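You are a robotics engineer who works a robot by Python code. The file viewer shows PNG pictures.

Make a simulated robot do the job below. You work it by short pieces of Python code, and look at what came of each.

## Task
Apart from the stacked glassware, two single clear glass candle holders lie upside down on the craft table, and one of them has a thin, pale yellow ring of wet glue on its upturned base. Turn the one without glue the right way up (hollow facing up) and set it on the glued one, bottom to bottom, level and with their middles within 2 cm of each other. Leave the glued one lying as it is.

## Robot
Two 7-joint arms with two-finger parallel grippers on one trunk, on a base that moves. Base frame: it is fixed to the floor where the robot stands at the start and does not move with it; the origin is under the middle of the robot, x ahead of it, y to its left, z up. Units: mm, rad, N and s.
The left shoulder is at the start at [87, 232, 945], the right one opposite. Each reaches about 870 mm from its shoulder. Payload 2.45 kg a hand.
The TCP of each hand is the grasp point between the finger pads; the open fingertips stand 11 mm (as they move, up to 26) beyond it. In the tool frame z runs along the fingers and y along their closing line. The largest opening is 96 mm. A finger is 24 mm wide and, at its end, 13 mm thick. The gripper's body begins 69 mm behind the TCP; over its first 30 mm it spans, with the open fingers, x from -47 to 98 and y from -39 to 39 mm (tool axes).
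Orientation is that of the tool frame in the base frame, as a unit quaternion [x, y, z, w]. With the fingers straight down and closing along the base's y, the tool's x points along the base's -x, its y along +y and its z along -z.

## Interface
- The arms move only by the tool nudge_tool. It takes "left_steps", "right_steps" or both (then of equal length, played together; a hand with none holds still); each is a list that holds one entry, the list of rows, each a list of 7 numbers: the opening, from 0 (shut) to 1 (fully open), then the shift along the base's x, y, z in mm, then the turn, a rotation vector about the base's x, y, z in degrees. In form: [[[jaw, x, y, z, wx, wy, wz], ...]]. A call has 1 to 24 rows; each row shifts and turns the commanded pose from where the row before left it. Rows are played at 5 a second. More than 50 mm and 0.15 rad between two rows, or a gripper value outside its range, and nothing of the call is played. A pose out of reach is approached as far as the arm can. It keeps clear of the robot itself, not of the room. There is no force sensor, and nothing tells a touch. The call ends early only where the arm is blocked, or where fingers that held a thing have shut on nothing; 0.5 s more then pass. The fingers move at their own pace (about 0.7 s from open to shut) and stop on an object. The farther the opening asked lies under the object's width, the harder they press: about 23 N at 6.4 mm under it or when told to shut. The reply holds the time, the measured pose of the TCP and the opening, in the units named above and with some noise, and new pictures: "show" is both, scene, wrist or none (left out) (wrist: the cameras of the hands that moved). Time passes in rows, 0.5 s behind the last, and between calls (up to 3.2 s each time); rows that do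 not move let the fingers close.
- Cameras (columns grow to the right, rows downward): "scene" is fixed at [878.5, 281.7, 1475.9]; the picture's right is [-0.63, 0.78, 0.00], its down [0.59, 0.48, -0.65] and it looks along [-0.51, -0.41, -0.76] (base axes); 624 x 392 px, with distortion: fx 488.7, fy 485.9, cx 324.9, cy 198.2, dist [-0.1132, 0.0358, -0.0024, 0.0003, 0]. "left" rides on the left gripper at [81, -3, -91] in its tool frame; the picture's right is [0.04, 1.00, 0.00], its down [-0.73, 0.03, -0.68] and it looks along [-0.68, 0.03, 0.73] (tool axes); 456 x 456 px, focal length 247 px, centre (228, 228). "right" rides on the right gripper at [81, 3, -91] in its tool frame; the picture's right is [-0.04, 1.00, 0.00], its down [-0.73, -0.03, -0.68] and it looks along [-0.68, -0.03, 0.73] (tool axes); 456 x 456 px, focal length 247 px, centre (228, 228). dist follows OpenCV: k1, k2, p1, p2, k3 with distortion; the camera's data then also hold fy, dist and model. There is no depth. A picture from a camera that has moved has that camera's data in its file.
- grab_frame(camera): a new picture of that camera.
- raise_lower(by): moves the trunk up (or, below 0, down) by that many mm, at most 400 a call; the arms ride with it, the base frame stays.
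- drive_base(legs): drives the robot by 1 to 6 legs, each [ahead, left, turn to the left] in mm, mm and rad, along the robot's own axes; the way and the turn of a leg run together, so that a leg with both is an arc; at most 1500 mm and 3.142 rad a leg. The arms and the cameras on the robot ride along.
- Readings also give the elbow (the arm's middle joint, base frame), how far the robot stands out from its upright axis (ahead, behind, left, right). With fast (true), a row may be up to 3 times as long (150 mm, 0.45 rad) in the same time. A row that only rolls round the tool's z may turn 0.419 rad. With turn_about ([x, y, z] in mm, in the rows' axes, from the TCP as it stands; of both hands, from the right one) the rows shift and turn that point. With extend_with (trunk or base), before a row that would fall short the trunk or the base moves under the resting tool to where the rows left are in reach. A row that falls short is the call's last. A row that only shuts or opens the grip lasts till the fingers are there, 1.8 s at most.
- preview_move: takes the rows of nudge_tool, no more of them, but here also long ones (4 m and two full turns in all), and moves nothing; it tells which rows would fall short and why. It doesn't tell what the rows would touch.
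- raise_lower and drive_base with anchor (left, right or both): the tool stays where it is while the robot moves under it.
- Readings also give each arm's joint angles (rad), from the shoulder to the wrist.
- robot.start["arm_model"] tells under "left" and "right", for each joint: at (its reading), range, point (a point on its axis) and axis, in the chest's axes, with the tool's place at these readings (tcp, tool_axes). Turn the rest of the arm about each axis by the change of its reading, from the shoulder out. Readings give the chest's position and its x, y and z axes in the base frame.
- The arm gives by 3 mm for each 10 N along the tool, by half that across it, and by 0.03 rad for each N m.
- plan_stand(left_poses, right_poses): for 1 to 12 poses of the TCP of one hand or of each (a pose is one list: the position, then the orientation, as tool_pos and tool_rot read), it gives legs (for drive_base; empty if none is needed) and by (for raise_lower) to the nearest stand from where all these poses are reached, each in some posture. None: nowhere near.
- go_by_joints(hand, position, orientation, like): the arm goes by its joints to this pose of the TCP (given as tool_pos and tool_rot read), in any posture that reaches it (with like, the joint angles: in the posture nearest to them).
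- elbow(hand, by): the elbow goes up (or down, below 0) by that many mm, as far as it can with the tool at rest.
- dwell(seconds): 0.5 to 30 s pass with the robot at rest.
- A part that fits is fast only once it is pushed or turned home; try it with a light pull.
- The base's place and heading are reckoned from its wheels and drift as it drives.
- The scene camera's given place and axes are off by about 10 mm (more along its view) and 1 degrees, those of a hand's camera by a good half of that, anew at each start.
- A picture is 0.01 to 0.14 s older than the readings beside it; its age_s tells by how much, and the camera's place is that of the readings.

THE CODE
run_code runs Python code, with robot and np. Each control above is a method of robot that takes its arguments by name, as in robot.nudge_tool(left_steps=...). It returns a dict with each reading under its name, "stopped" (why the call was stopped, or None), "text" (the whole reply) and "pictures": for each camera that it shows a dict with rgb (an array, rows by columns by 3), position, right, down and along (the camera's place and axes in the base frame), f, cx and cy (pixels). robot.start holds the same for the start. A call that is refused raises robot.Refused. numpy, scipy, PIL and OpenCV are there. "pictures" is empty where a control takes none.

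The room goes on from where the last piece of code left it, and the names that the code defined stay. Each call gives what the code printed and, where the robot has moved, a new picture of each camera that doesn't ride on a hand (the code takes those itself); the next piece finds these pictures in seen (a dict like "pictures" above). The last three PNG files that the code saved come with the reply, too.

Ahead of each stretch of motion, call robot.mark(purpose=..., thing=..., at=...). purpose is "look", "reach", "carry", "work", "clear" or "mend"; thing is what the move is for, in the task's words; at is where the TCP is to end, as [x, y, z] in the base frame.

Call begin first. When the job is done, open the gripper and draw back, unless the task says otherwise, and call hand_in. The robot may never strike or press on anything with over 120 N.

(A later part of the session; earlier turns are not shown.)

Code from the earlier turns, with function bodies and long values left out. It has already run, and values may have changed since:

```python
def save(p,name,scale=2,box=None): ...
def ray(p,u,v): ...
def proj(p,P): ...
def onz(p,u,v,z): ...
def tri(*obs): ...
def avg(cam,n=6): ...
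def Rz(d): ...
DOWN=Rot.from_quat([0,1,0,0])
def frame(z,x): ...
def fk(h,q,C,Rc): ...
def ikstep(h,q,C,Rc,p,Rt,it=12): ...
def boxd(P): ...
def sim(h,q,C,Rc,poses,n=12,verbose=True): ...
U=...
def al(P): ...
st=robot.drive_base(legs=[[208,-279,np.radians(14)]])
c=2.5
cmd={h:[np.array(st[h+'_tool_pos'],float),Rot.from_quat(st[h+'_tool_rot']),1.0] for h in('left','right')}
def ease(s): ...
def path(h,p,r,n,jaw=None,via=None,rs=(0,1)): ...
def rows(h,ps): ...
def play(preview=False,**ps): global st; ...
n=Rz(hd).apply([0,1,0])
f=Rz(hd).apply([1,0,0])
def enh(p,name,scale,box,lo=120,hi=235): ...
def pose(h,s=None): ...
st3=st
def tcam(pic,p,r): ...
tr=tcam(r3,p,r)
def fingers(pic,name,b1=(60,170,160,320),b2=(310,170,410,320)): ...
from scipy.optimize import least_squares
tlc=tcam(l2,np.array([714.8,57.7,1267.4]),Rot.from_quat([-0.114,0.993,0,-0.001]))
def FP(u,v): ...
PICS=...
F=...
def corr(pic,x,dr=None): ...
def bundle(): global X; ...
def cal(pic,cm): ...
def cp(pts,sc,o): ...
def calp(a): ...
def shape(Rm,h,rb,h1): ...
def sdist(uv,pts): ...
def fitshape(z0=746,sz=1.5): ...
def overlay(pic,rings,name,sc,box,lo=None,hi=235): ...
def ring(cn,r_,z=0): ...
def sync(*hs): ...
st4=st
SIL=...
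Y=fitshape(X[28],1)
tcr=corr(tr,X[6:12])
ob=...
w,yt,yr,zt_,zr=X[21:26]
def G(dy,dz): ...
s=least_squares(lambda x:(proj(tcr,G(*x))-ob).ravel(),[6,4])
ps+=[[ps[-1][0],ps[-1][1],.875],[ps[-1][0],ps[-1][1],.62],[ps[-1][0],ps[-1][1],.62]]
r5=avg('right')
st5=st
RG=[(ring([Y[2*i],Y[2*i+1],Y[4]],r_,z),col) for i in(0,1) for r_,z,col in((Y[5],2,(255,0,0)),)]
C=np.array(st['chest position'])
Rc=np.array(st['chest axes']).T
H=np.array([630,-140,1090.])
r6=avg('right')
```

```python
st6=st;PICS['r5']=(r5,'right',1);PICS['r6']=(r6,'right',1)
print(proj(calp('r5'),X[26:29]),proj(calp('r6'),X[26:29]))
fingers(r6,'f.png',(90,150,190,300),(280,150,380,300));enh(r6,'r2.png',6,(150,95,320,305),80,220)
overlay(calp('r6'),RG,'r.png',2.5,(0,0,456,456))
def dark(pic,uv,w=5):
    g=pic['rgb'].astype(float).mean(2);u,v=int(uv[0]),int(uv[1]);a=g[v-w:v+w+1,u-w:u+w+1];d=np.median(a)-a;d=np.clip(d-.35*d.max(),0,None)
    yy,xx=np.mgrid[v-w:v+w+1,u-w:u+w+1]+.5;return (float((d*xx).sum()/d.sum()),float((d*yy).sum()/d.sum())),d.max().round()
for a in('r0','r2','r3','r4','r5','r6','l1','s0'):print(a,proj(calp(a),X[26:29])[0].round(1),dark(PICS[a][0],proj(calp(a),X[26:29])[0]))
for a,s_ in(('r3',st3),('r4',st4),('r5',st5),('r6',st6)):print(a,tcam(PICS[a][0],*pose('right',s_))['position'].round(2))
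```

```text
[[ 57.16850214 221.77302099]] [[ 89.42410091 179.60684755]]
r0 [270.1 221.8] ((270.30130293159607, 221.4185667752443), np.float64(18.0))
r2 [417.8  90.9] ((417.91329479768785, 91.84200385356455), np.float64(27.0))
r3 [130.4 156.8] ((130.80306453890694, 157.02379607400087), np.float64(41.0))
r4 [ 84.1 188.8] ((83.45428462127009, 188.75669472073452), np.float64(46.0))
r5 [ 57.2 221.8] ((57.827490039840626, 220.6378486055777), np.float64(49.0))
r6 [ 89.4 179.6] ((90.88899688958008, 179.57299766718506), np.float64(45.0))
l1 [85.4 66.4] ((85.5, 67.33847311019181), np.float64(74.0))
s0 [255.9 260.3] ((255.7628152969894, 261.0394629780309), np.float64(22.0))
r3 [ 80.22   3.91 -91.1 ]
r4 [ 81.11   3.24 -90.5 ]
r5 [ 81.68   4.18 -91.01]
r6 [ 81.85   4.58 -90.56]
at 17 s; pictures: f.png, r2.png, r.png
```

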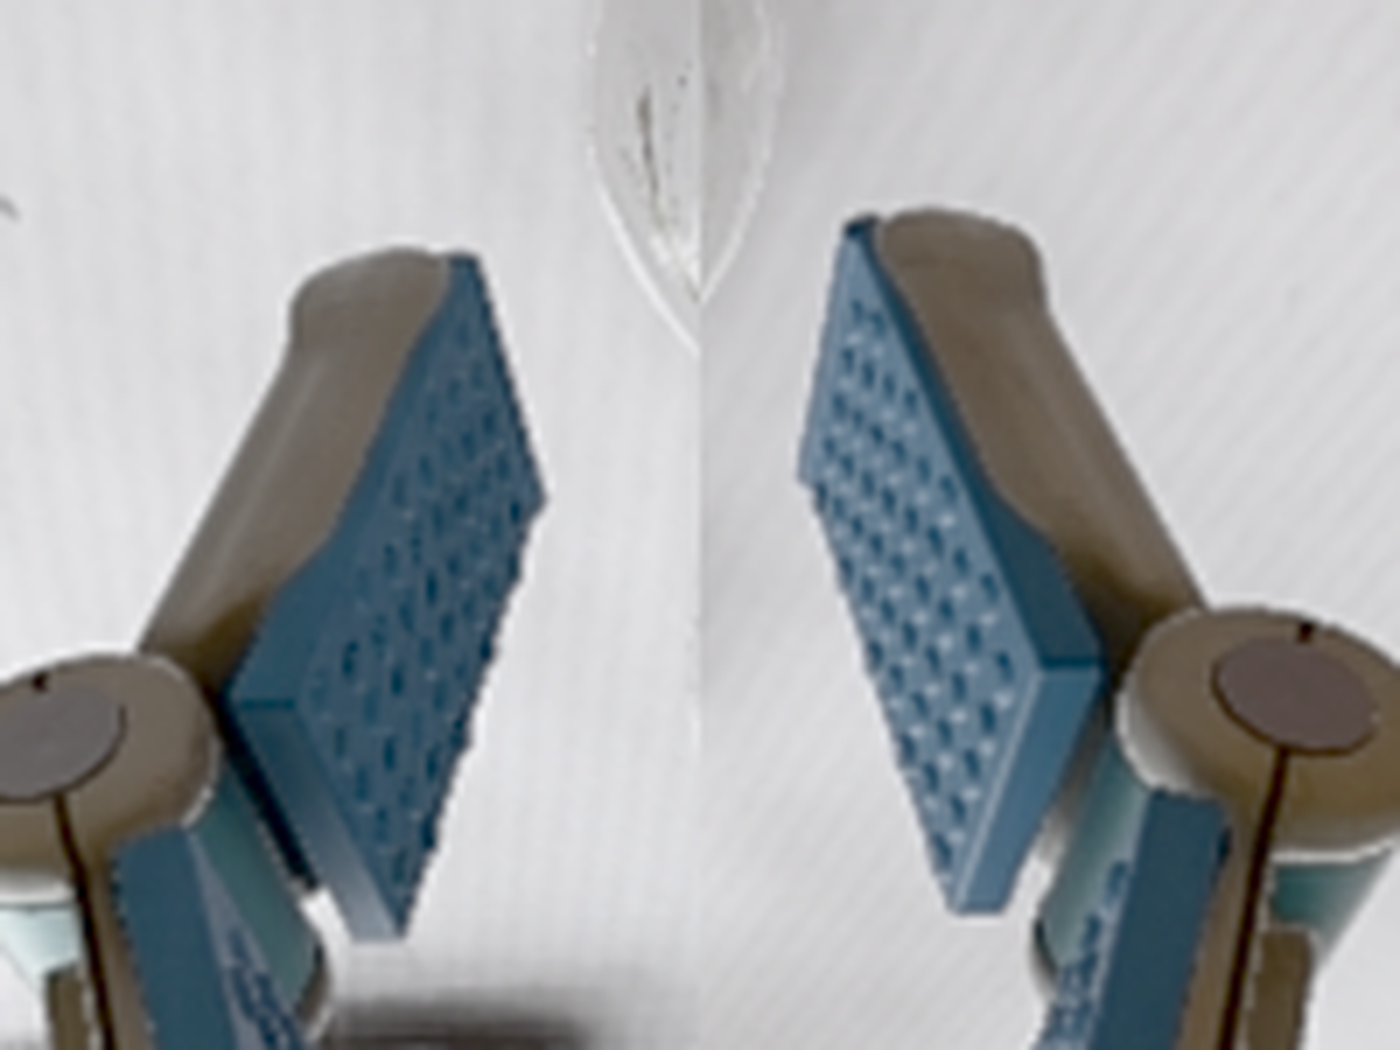

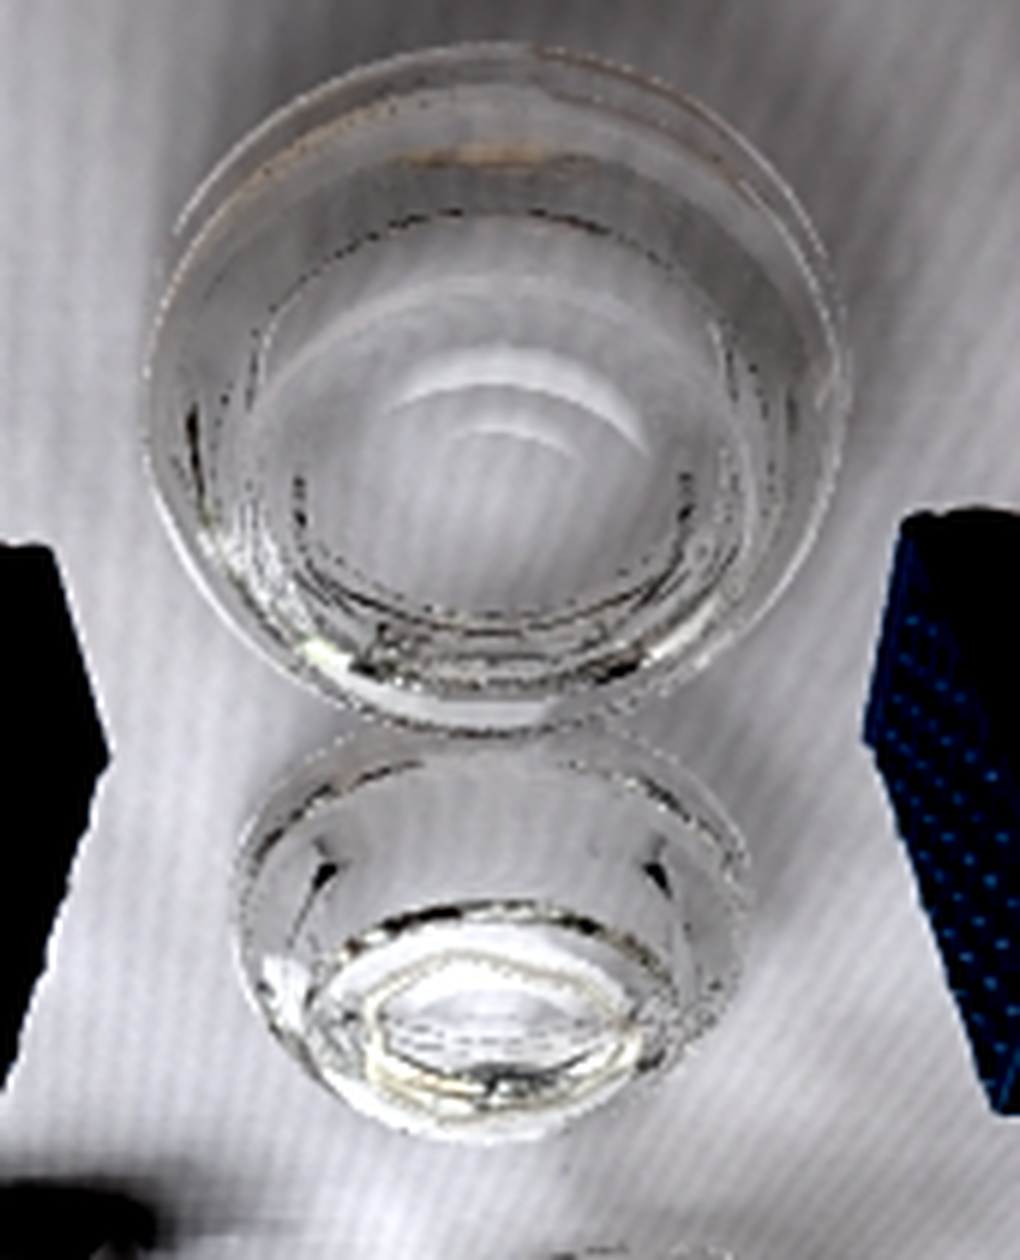

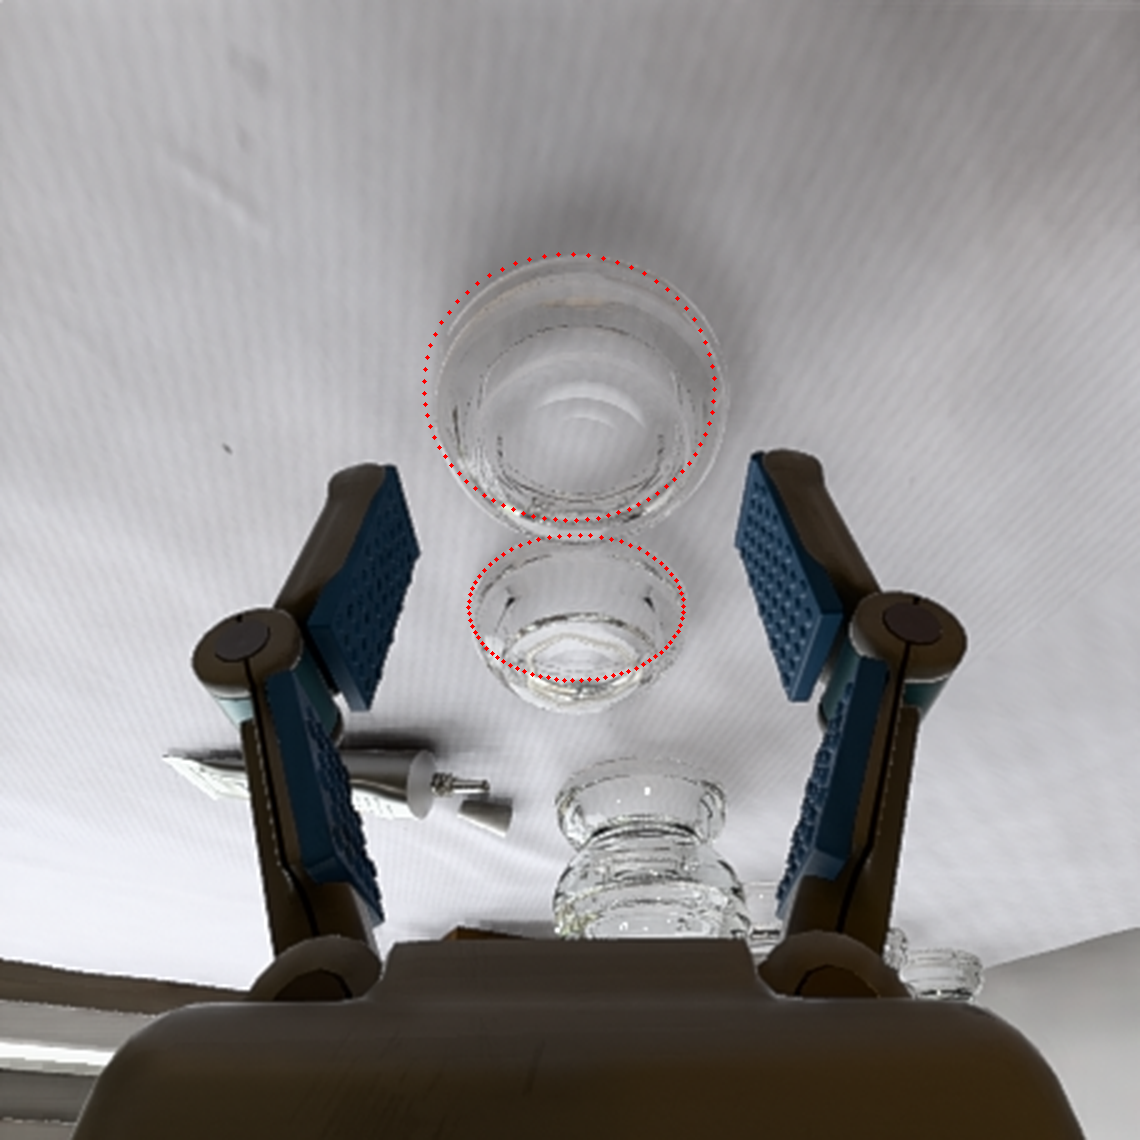

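```python
for a in('r0','r2','r3','r4','r5','r6','l1','s0'):F['speck'][a]=dark(PICS[a][0],proj(calp(a),X[26:29])[0])[0]
F['tip']['r6']=(489/c,787/c);F['tip']['r5']=(100+410/4.5,110+1111/4.5)
for a,s_ in(('r3',st3),('r4',st4),('r5',st5),('r6',st6)):
    p,r=pose('right',s_);PICS[a][0]['position']=(PICS[a][0]['position']+p+r.apply([81,3.3,-91]))/2
bundle();tcr=corr(tr,X[6:12]);w,yt,yr,zt_,zr=X[21:26]
def G8(dy,dz):return np.array([[a*w,s*(y-dy),z+dz] for s in(-1,1) for y,z in((yt,zt_),(yr,zr)) for a in(1,-1)])
ob=np.array([((90+u/7) if u<700 else 280+(u-700)/7,150+v/7) for u,v in[(476,258),(547,498),(294,705),(402,938),(846,220),(797,476),(1039,663),(953,912)]])
s=least_squares(lambda x:(proj(tcr,G8(*x))-ob).ravel(),[6,4]);print('69.1',s.x,s.fun.std())
ob=cp([(110,645),(187,793),(1066,618),(1001,777),(926,330)],4.5,(100,110))
s=least_squares(lambda x:(proj(tcr,G8(*x)[[2,3,6,7,4]])-ob).ravel(),[6,4]);print('75.1',s.x,s.fun.round(1))
SIL+=[('r6',1,cp([(320,745),(240,860),(235,940),(290,1050),(380,1122),(490,1143),(600,1115),(715,1020),(752,900),(725,800),(650,735)],6,(150,95))),
('r5',1,cp([(430,705),(365,790),(368,860),(425,950),(480,995),(590,1016),(690,995),(770,935),(820,830),(810,750),(750,700)],4.5,(100,110)))]
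Y=fitshape(X[28],1)
P6=cp([(500,42),(330,80),(180,225),(143,420),(175,545),(270,675),(480,740),(660,695),(790,580),(850,385),(810,215),(680,85)],6,(150,95))
s=least_squares(lambda x:sdist(proj(calp('r6'),shape(*Y[5:9])+[x[0],x[1],Y[4]]),P6),Y[:2]);print('free now',s.x,s.fun.round(1));FREE=s.x
```

```text
right finger rms 0.44
left finger rms 0.48
speck [ 583.  -102.4  747. ] [0.8 0.6 0.8 0.8 0.4 1.  0.6 0.8]
tip [ 748.9 -138.7  765.3] [0.4 0.5 0.8 0.1 1.5 0.3 1.1 1.2 1.3]
sbox [ 931.1 -313.8  748.1] [0.3 0.6 1.2 0.3 0.5 0.7]
sboxfar [1055.4 -250.9  742.7] [0.4 0.5 0.7]
tc1 [ 672.2 -271.7  747.7] [0.3 0.7 0.7]
tc2 [ 710.6 -288.   748. ] [0.2 0.3]
bn [488.6  66.1 965.4] [0.4 0.3]
bf [651.  148.9 965.3] [0.4 0.9 0.5 0.3]
bs [569.6 108.3 967.6] [0.4 0.5]
bfl [540.9 365.5 970. ] [0.1 0.1]
snuf [702.6 545.4 757.3] [0.2 0.2]
tea1 [728.9 314.8 758.2] [0.1 0.1]
tea2 [711.3 265.2 756.9] [0.2 0.2]
light [653.3 383.7 756.8] [0.1 0.1]
cap [ 791.3 -176.   752.4] [0.6 1.2 0.5 1.  1.  0.5]
[11.01  0.96  3.16 -0.12 -0.07 -0.53] +- [2.88 3.36 2.45 0.27 0.21 0.18]
[-0.12 -4.33  6.33 -0.68 -0.28  0.1 ] +- [0.33 0.55 1.19 0.13 0.14 0.09]
[-1.85  0.08 12.91 -0.36  0.01 -0.74] +- [0.25 0.52 1.14 0.09 0.1  0.09]
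[ 2.18 -2.84 -0.  ] +- [0.79 1.4  0.11]
[ 11.52  47.97  49.52  10.81 -30.94] +- [0.14 0.42 0.46 0.69 0.79]
[ 582.97 -102.36  746.97] +- [0.62 0.78 1.1 ]
69.1 [12.78786115  9.49397393] 0.44916339573096736
75.1 [10.38751275  8.23326002] [-0.5 -1.  -0.2  0.8 -0.6 -0.3 -0.1  0.6  0.2 -0. ]
[623.8 -13.3 691.8 -55.3 748.3  37.2  26.2  19.1   2. ] [0.2 0.1 0.3 0.2 0.4 0.2 0.9 1.8 1.2] 1.2866469507000782
free now [625.69340561 -11.74154372] [ 0.1  0.1  0.1  0.2  0.7  2.1  0.6 -0.   0.4  0.7  0.8  0.8]
at 17 s; pictures: none, as the robot has not moved
```

```python
robot.mark(purpose='mend',thing='candle holder without glue',at=[625.3,-12.2,764])
cmd['right'][0]=np.array([624.2,-13.4,812.5])
ps=path('right',[625.2,-12.3,763.8],None,7,jaw=.865)
ps+=[[ps[-1][0],ps[-1][1],.865],[ps[-1][0],ps[-1][1],0],[ps[-1][0],ps[-1][1],0]]
play(right=ps)
r7=avg('right');st7=st
save(r7,'r.png',4.5,(100,110,360,370));print(r7['position'],r5['position'])
```

```text
stopped None
t: 19.2
left_tool_pos: [712.7, 61.1, 1267.2]
left_tool_rot: [-0.114, 0.993, 0.0, -0.001]
left_opening: 96.2
left_joint angles: [2.073, 0.527, -1.466, 1.232, 1.861, -2.012, 0.794]
left_elbow: [453.4, 182.2, 1335.3]
right_tool_pos: [625.2, -12.0, 769.8]
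right_tool_rot: [0.265, 0.964, 0.0, 0.0]
right_opening: 75.3
right_joint angles: [1.262, -0.169, -1.785, 1.148, -1.833, 1.295, -0.986]
right_elbow: [606.8, -320.3, 1070.6]
right joints allow a turn about the tool's z of: [4.363, -1.92]
trunk travel left (down, up): [-358.0, 209.0]
robot x, y, heading: [242.6, -255.5, 0.227]
stands out: [582.0, 304.0, 453.0, 295.0]
chest position: [254.2, -248.8, 1190.5]
chest axes: [[0.9735, 0.2253, -0.04], [-0.2256, 0.9742, -0.0018], [0.0386, 0.0107, 0.9992]]
left err [-2.1  3.4 -0.2] [0. 0. 0.]
right err [0.  0.3 6. ] [0.14 0.08 0.11]
[558.2  33.3 860. ] [557.06364976  30.74757993 858.79789011]
at 19 s; pictures: scene, r.png
```

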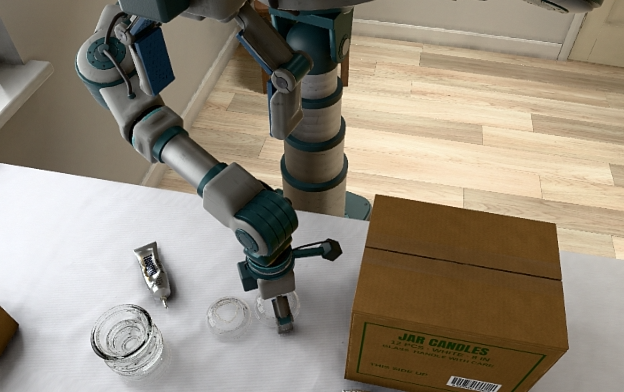

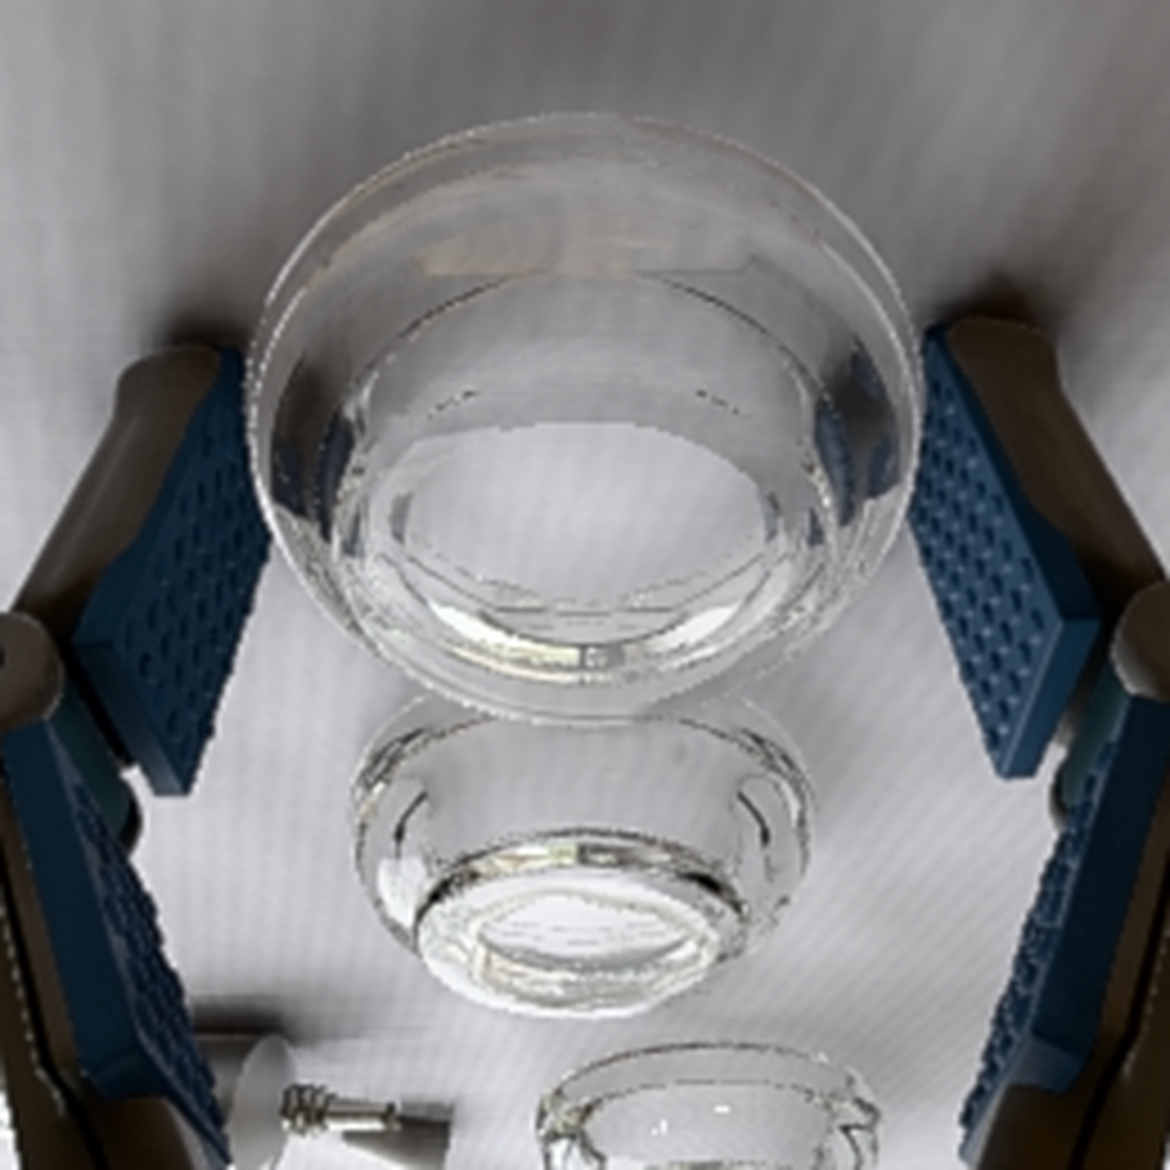

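```python
robot.mark(purpose='carry',thing='candle holder without glue',at=H.tolist())
play(right=path('right',[625.2,-12.3,777],None,5))
r8=avg('right',2);st8=st
save(np.concatenate([r7['rgb'][110:330,120:340],r8['rgb'][110:330,120:340]],1),'r.png',3.3)
```

```text
stopped None
t: 20.5
left_tool_pos: [715.3, 60.5, 1267.2]
left_tool_rot: [-0.114, 0.993, 0.0, -0.001]
left_opening: 96.2
left_joint angles: [2.075, 0.527, -1.466, 1.234, 1.862, -2.012, 0.796]
left_elbow: [454.5, 184.2, 1332.0]
right_tool_pos: [624.2, -12.7, 777.3]
right_tool_rot: [0.265, 0.964, -0.001, 0.0]
right_opening: 75.3
right_joint angles: [1.276, -0.159, -1.778, 1.178, -1.827, 1.309, -0.97]
right_elbow: [609.3, -323.4, 1072.9]
right joints allow a turn about the tool's z of: [4.363, -1.92]
trunk travel left (down, up): [-358.0, 209.0]
robot x, y, heading: [242.7, -255.5, 0.227]
stands out: [583.0, 303.0, 454.0, 294.0]
chest position: [256.0, -248.3, 1190.5]
chest axes: [[0.9734, 0.2253, -0.0412], [-0.2255, 0.9742, -0.0022], [0.0396, 0.0114, 0.9991]]
left err [ 0.5  2.8 -0.2] [0. 0. 0.]
right err [-1.  -0.4  0.3] [0.03 0.11 0.11]
at 21 s; pictures: scene, r.png
```

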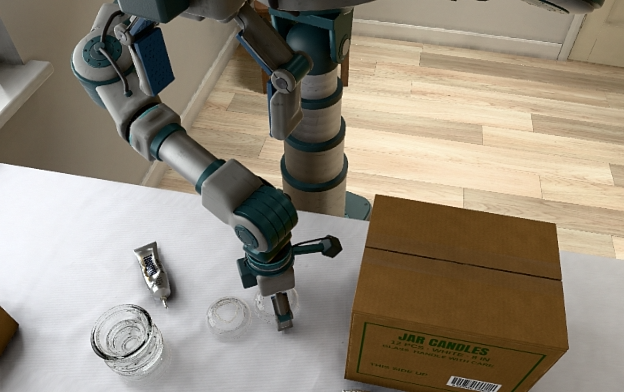

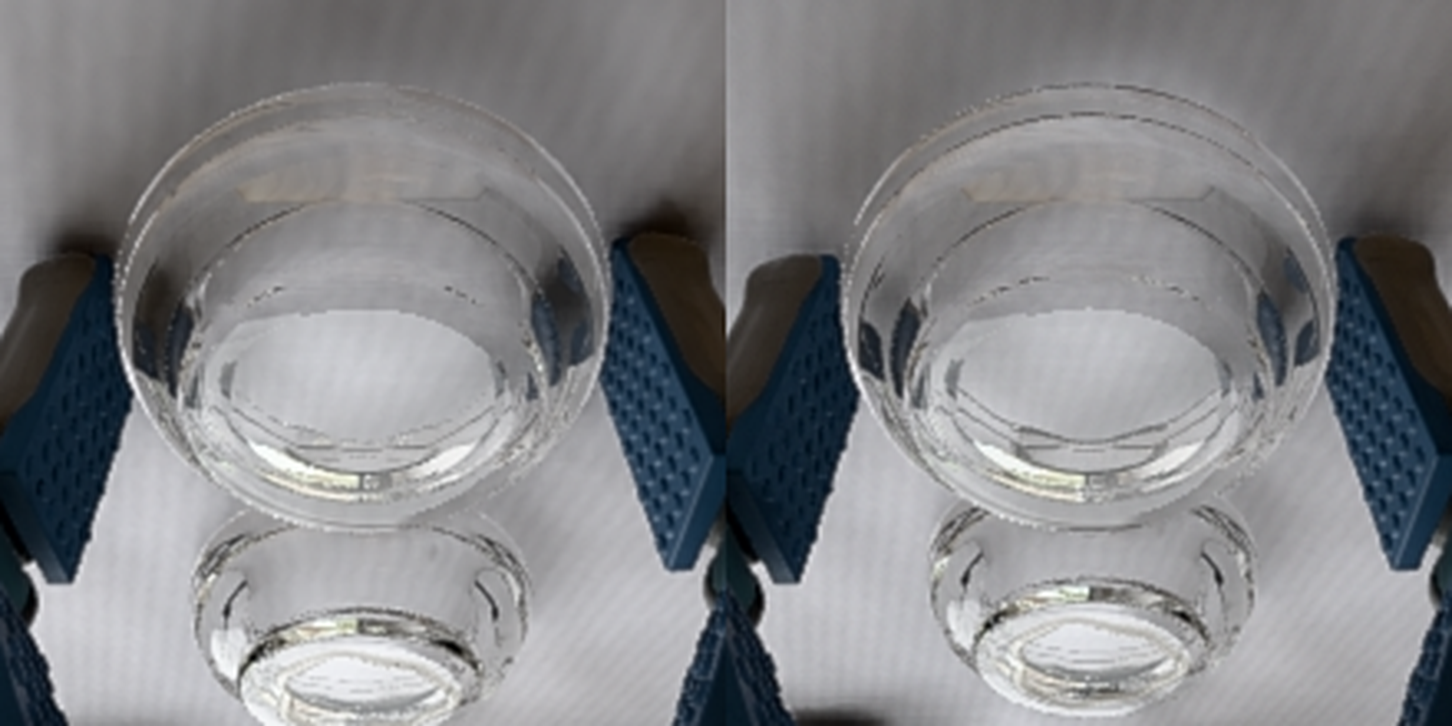

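```python
st=robot.dwell(seconds=2);print(st['right_opening'],st['right_tool_pos'])
r9=avg('right',2)
def edges(pic):
    g=pic['rgb'].astype(float).mean(2)
    return g[130:142,222:238].mean(1).round(),g[166:176,222:238].mean(1).round(),g[264:275,222:238].mean(1).round()
for q in(r5,r7,r8,r9):print(*edges(q))
d=np.clip(128+4*(r9['rgb'].astype(int)-r8['rgb']),0,255).astype(np.uint8)
save(np.concatenate([r9['rgb'][110:330,120:340],d[110:330,120:340]],1),'r.png',3.3)
```

```text
75.3 [624.2, -12.7, 777.3]
[114. 116. 117. 109. 126. 132. 131. 132. 125. 127. 128. 131.] [144. 143. 142. 141. 138. 137. 139. 143. 142. 144.] [177. 177. 184. 173. 165. 188. 166. 165. 169. 171. 173.]
[111. 112. 113. 114. 117. 132. 131. 129. 129. 129. 124. 125.] [143. 144. 144. 145. 144. 141. 138. 139. 142. 145.] [175. 177. 177. 183. 179. 155. 186. 168. 159. 168. 172.]
[129. 131. 133. 136. 137. 126. 131. 149. 148. 147. 142. 143.] [147. 147. 147. 146. 146. 145. 142. 143. 146. 149.] [169. 170. 171. 176. 175. 150. 122. 161. 166. 171. 172.]
[138. 139. 141. 145. 145. 132. 139. 156. 156. 154. 150. 149.] [154. 155. 154. 153. 153. 152. 150. 151. 154. 157.] [178. 179. 179. 186. 185. 158. 128. 167. 173. 177. 180.]
at 23 s; pictures: scene, r.png
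```

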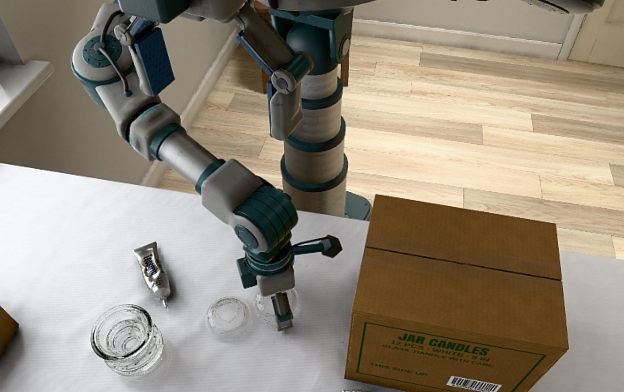

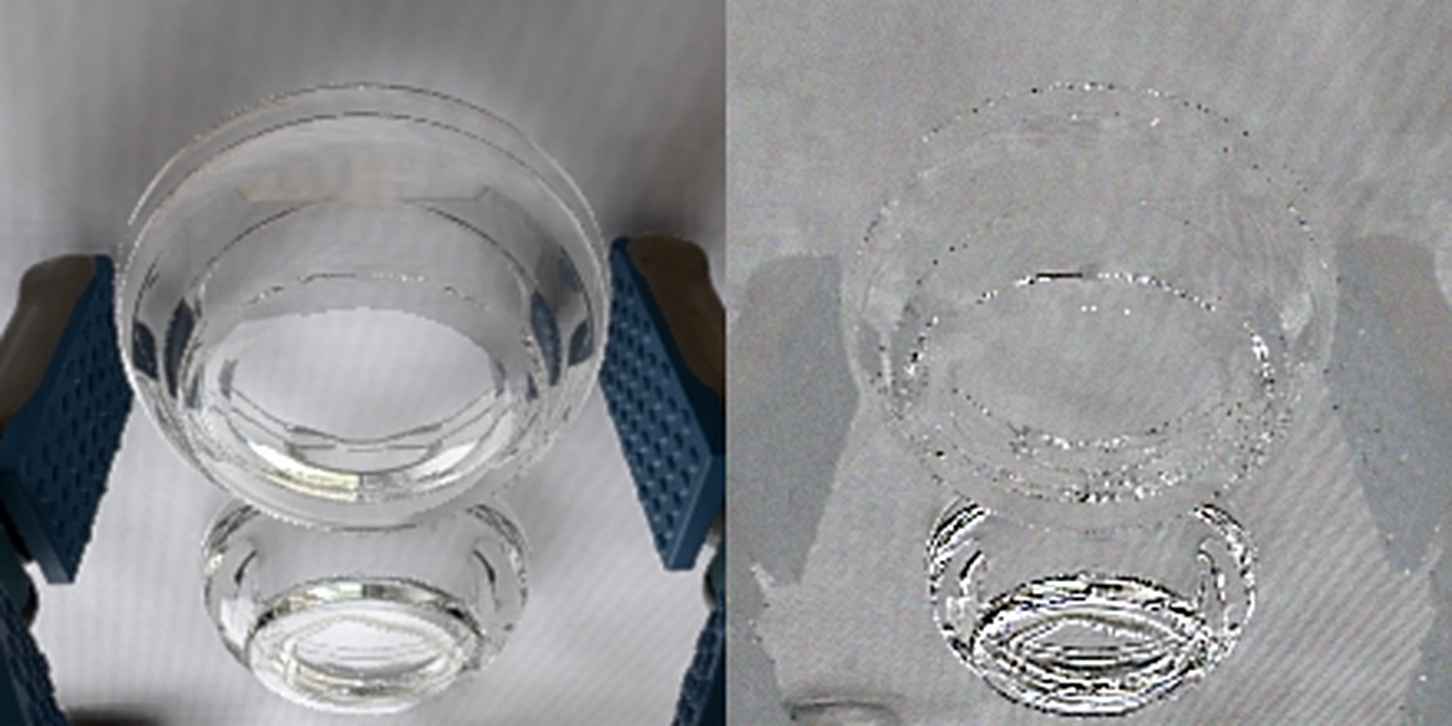

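```python
el,ro=10,15
H=np.array([625,-150,1075.])
N=n*np.cos(np.radians(el))+U*np.sin(np.radians(el));V=np.cross(f,N)
xr=-f*np.cos(np.radians(ro))+V*np.sin(np.radians(ro));xl=-(V*np.cos(np.radians(ro))+f*np.sin(np.radians(ro)))
RH,LH=frame(N,xr),frame(-N,xl)
pr=path('right',H,RH,24,via=[[622,-11,850],[622,-130,980]],rs=(.1,.95))
pl=path('left',H+100*N,LH,24,via=[H+190*N+[20,0,50]],rs=(0,.9))
play(True,right=pr,left=pl)
print('min tcp gap',min(np.linalg.norm(a[0]-b[0]) for a,b in zip(pr,pl)))
sim('right',st['right_joint angles'],C,Rc,[x[:2] for x in pr[5::6]]);sim('left',st['left_joint angles'],C,Rc,[x[:2] for x in pl[5::6]])
robot.mark(purpose='carry',thing='candle holder without glue',at=H.tolist())
play(right=pr,left=pl)
r10=avg('right',3);l10=avg('left');st10=st
save(np.concatenate([r9['rgb'],r10['rgb']],1),'r.png',1.7);save(l10,'l.png',2.5)
```

```text
right_steps max step 21.5 0.11
left_steps max step 14.0 0.106
every row is in reach
min tcp gap 99.99999999999999
   right [624. -22. 821.] q [ 1.31  0.03 -1.71  1.47 -1.89  1.17 -0.93] err 0.000 elb [ 638. -380. 1087.] box 124
   right [623. -73. 918.] q [ 1.25  0.5  -1.56  1.96 -1.98  0.73 -1.06] err 0.000 elb [ 642. -540. 1081.] box 135
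   right [ 624. -131. 1021.] q [ 0.95  0.79 -1.23  2.08 -1.12  0.39 -2.17] err 0.000 elb [ 581. -642. 1038.] box 180
   right [ 625. -150. 1075.] q [ 0.62  0.68 -0.82  2.04 -0.77  0.6  -2.63] err 0.001 elb [ 535. -627.  967.] box 238
   left [ 678.   47. 1229.] q [ 1.93  0.82 -1.32  1.67  1.9  -1.68  0.7 ] err 0.001 elb [ 399.  260. 1278.] box 283
   left [ 631.   17. 1169.] q [ 1.59  1.17 -1.18  2.07  2.01 -1.12  0.26] err 0.000 elb [ 303.  315. 1198.] box 229
   left [ 606.  -25. 1117.] q [ 1.17  1.25 -1.09  2.14  2.42 -0.76 -0.62] err 0.000 elb [ 269.  319. 1145.] box 187
   left [ 603.  -54. 1092.] q [ 0.99  1.16 -1.03  2.1   2.56 -0.75 -0.99] err 0.000 elb [ 286.  309. 1108.] box 152
stopped None
t: 28.3
left_tool_pos: [600.9, -52.8, 1094.3]
left_tool_rot: [0.394, 0.656, -0.465, 0.444]
left_opening: 96.2
left_joint angles: [1.031, 1.187, -1.08, 2.117, 2.606, -0.738, -1.018]
left_elbow: [281.9, 311.5, 1120.6]
right_tool_pos: [624.9, -149.8, 1076.3]
right_tool_rot: [0.01, 0.645, 0.741, -0.186]
right_opening: 75.3
right_joint angles: [0.628, 0.689, -0.826, 2.053, -0.777, 0.586, -2.608]
right_elbow: [536.1, -630.0, 969.7]
left joints allow a turn about the tool's z of: [2.443, -4.189]
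right joints allow a turn about the tool's z of: [6.283, -0.698]
trunk travel left (down, up): [-358.0, 209.0]
robot x, y, heading: [242.7, -255.5, 0.227]
stands out: [463.0, 304.0, 617.0, 511.0]
chest position: [255.9, -249.7, 1189.9]
chest axes: [[0.9735, 0.2253, -0.04], [-0.2255, 0.9742, -0.0009], [0.0388, 0.0099, 0.9992]]
left err [-1.9  1.2  1.9] [-0.14  0.3  -0.26]
right err [-0.1  0.2  1.3] [-0.34 -0.1   0.2 ]
at 28 s; pictures: scene, r.png, l.png
```

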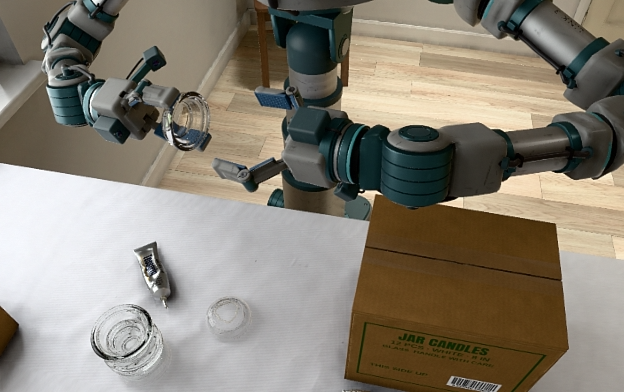

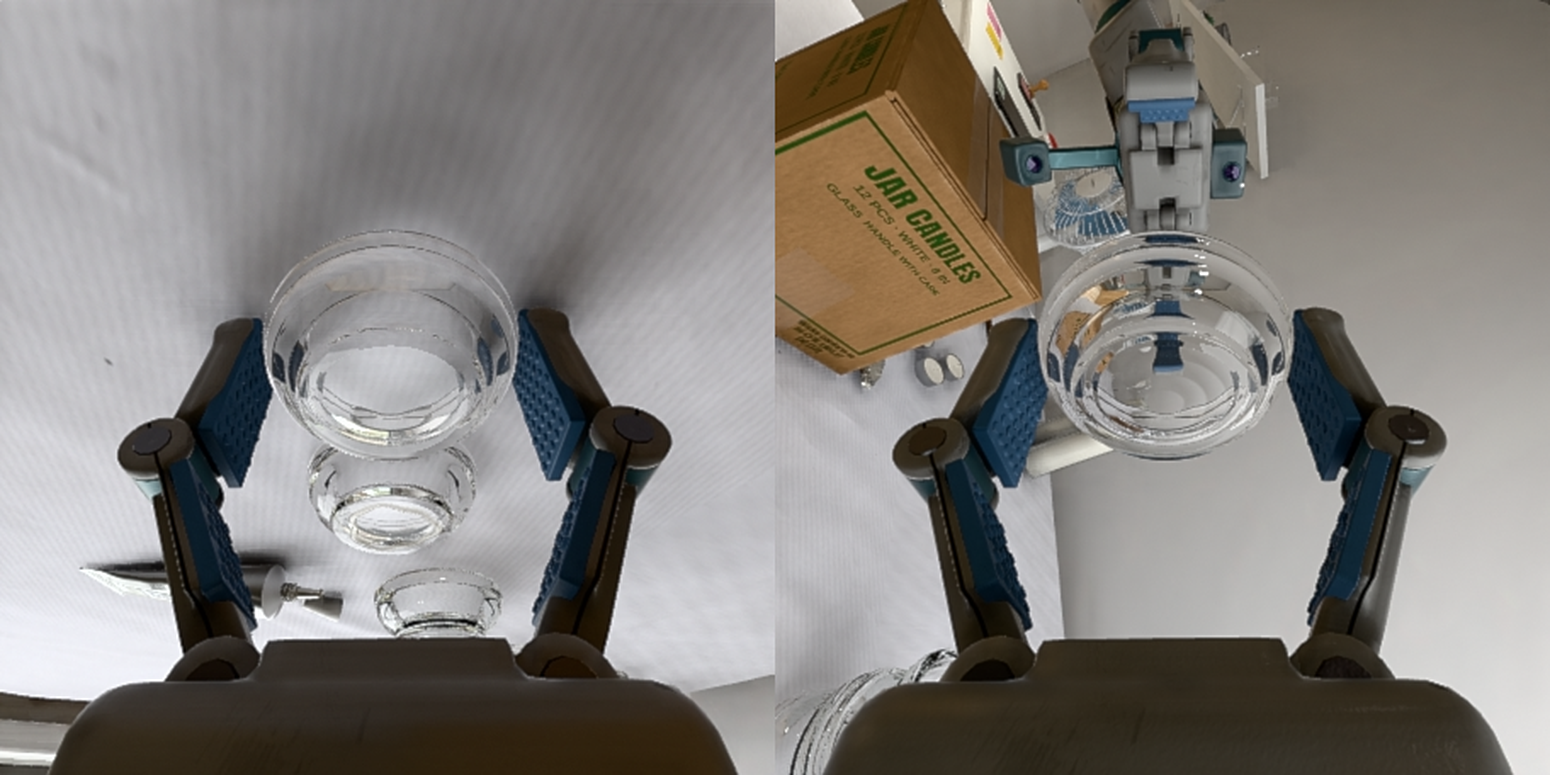

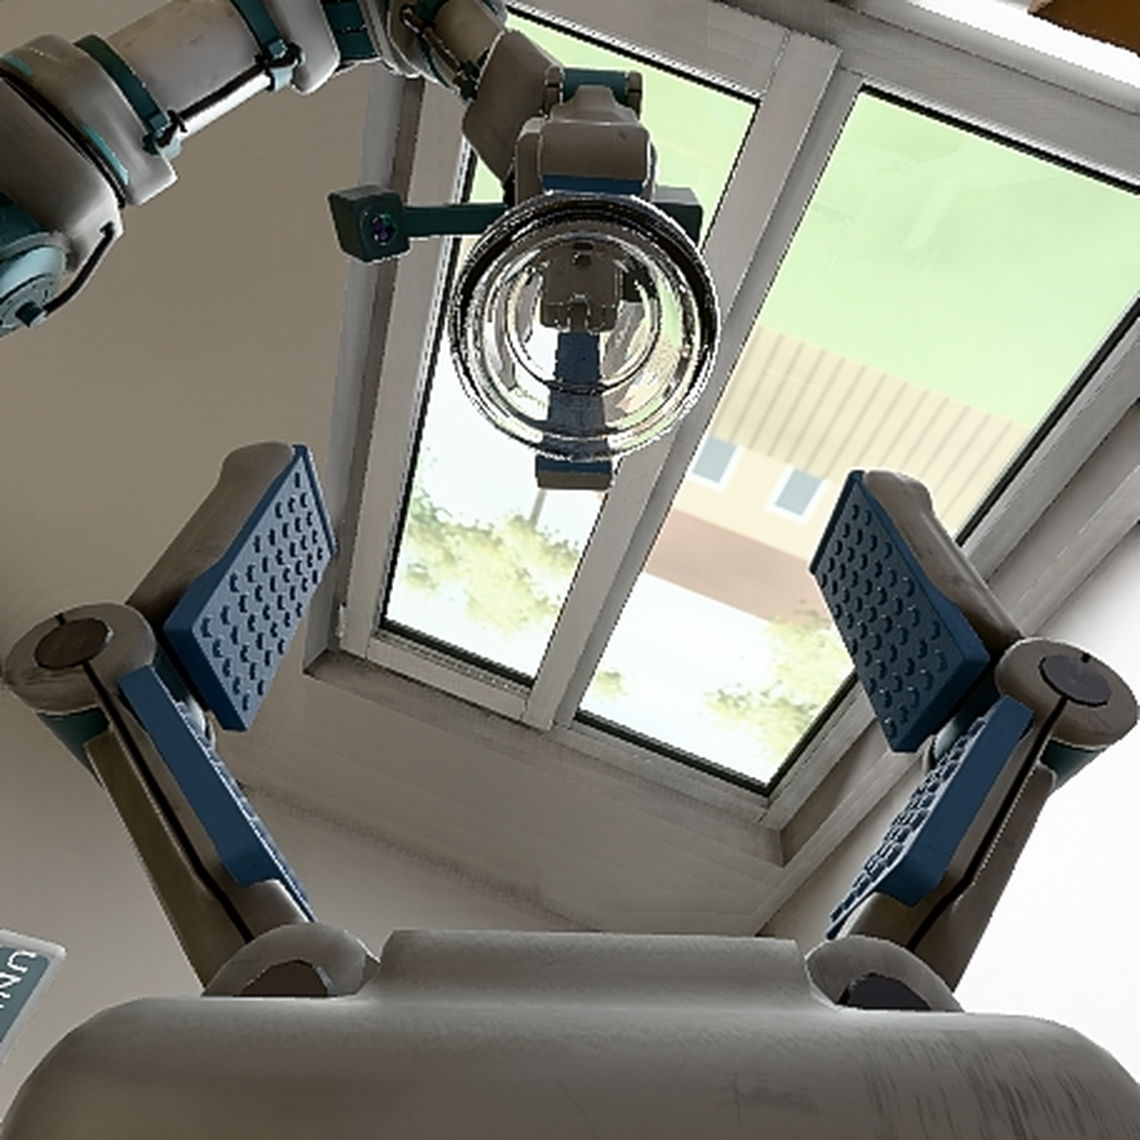

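```python
pR,rR=pose('right');pL,rL=pose('left')
tcl=corr(tlc,X[12:18])
def tring(cn,r_,R_=None):
    P=ring([0,0,0],r_);return (P if R_ is None else R_.apply(P))+cn
rimW=pR+rR.apply([-1,0,17.5]);rimL=rL.inv().apply(rimW-pL);print('rim in left frame by kinematics',rimL)
P=cp([(585,192),(500,218),(455,290),(452,350),(490,425),(578,463),(660,440),(712,370),(720,310),(690,240),(640,203)],2.5,(0,0))
s=least_squares(lambda x:sdist(proj(tcl,tring(x,37.7)),P),rimL);print('by left camera',s.x,s.fun.round(1))
overlay(tcl,[(tring(rimL,37.7),(255,0,0))],'l.png',7,(155,50,315,210))
P7=cp([(590,112),(420,150),(290,265),(246,410),(275,540),(380,665),(585,722),(790,640),(895,530),(922,400),(880,250),(760,148)],4.5,(100,110))
def held(x): return shape(37.7,*Y[6:9])*[1,1,-1]+x
s=least_squares(lambda x:sdist(proj(tcr,held(x)),P7),[0,0,19]);print('rim plane in right frame',s.x,s.fun.round(1))
save(avg('scene'),'s.png',7,(120,50,320,200))
```

```text
rim in left frame by kinematics [ 0.05033926  3.04218237 84.00364432]
by left camera [-0.72516622  1.76693384 86.57861743] [-0.   1.2 -0.5 -0.9 -0.   0.7  0.6 -0.6 -0.2 -0.1 -0.1]
rim plane in right frame [-0.72300152 -0.07535128 21.42777085] [-0.5 -0.9 -1.   0.7  0.5  1.1  0.4 -3.   0.1  0.7  1.1  0.6]
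at 28 s; pictures: l.png, s.png
```

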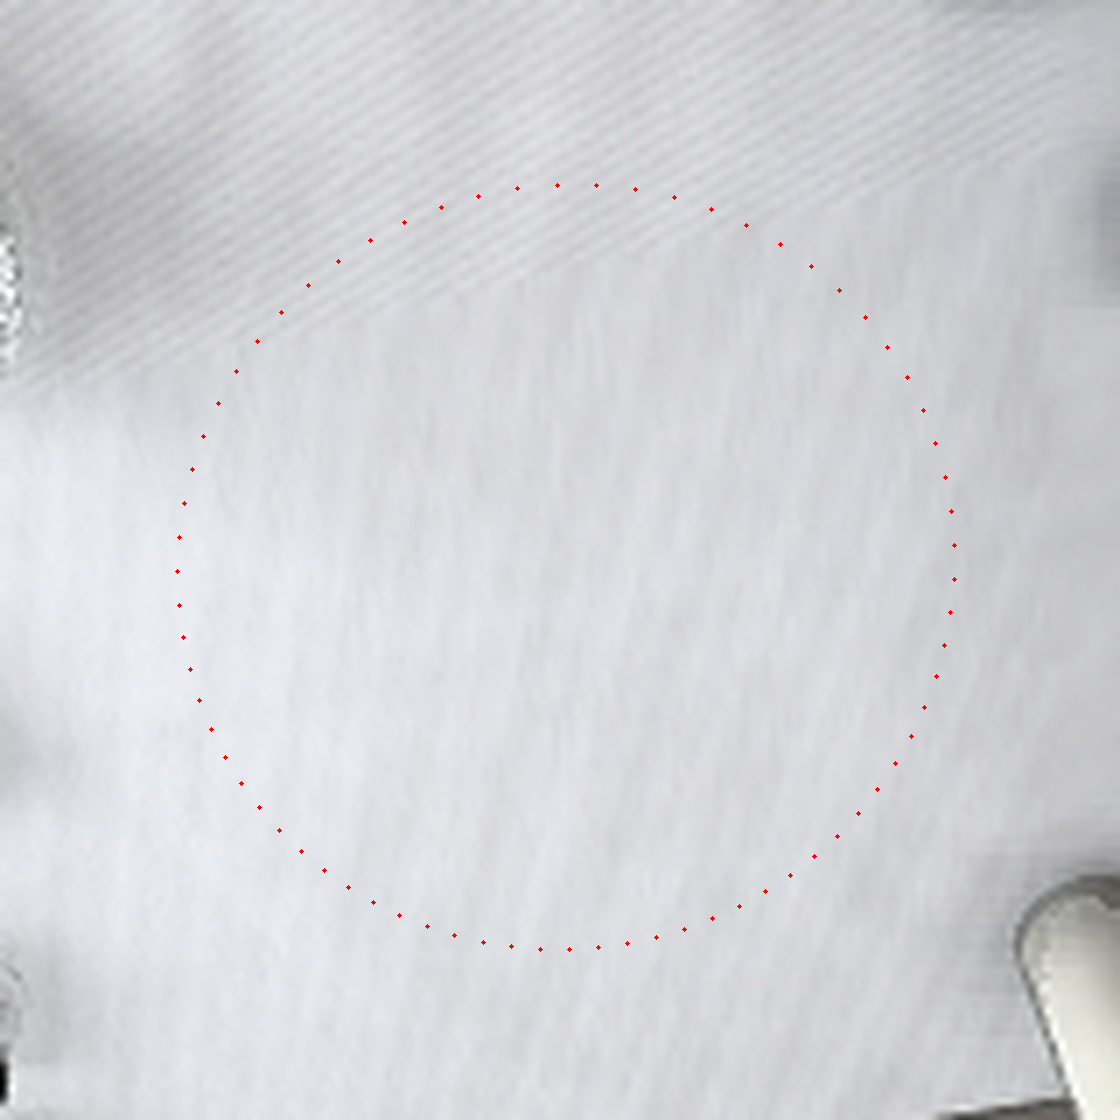

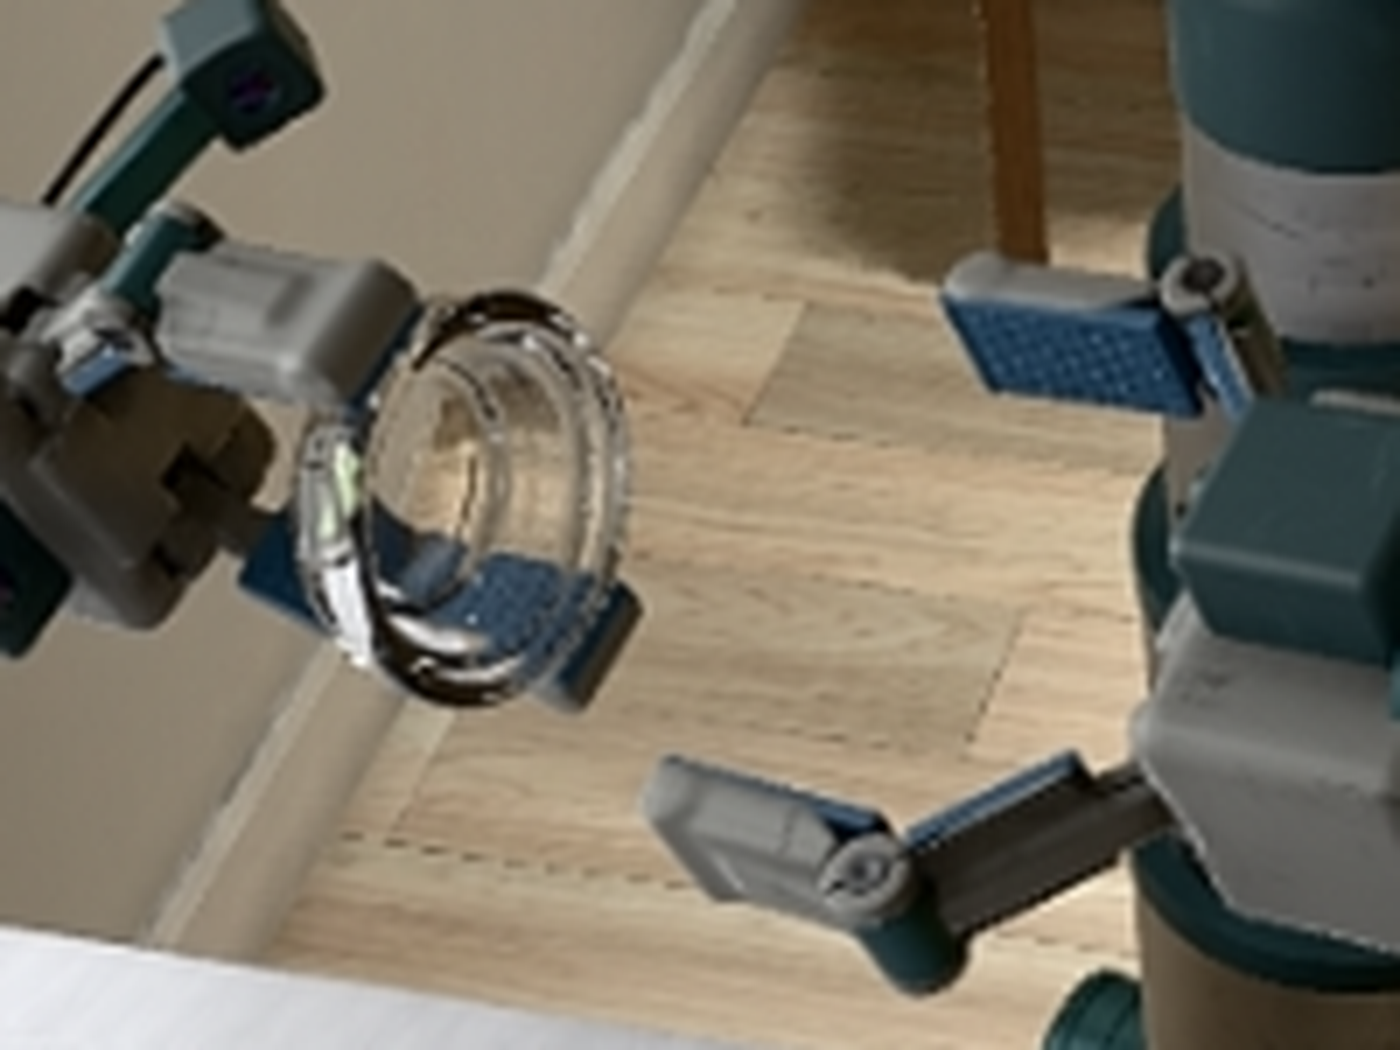

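```python
T=pL+rL.apply([-.4,2.3,79]);print(T,H+23*N)
pl=path('left',T,LH,7,jaw=.92);play(True,left=pl)
robot.mark(purpose='reach',thing='candle holder without glue',at=T.tolist())
play(left=pl)
r11=avg('right',3);l11=avg('left',3)
pR,rR=pose('right');pL,rL=pose('left');rimL=rL.inv().apply(pR+rR.apply([-.8,0,17.5])-pL);print(rimL)
tcl['rgb']=l11['rgb'];overlay(tcl,[(tring([0,0,6],37.7),(255,0,0))],'l.png',3.6,(60,80,400,380));save(r11,'r.png',2.2)
```

```text
[ 620.24950392 -128.16940506 1080.4616663 ] [ 619.90472853 -127.92995454 1078.99390809]
left_steps max step 15.1 0.0
every row is in reach
stopped None
t: 30.2
left_tool_pos: [620.3, -127.0, 1082.0]
left_tool_rot: [0.394, 0.657, -0.465, 0.445]
left_opening: 88.0
left_joint angles: [1.124, 1.005, -1.225, 2.142, 2.419, -0.55, -0.86]
left_elbow: [341.6, 289.9, 1101.8]
right_tool_pos: [625.0, -150.2, 1076.4]
right_tool_rot: [0.01, 0.645, 0.741, -0.186]
right_opening: 75.3
right_joint angles: [0.627, 0.689, -0.826, 2.053, -0.777, 0.586, -2.608]
right_elbow: [536.1, -630.0, 969.7]
left joints allow a turn about the tool's z of: [2.443, -4.189]
trunk travel left (down, up): [-358.0, 209.0]
robot x, y, heading: [242.7, -255.5, 0.227]
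stands out: [460.0, 304.0, 580.0, 511.0]
chest position: [256.1, -250.1, 1190.4]
chest axes: [[0.9735, 0.2254, -0.04], [-0.2256, 0.9742, -0.0005], [0.0388, 0.0095, 0.9992]]
left err [0.1 1.2 1.5] [-0.14  0.28 -0.16]
right err [ 0.  -0.2  1.4] [-0.34 -0.1   0.2 ]
[1.64259499 0.54885467 6.77219482]
at 30 s; pictures: scene, l.png, r.png
```

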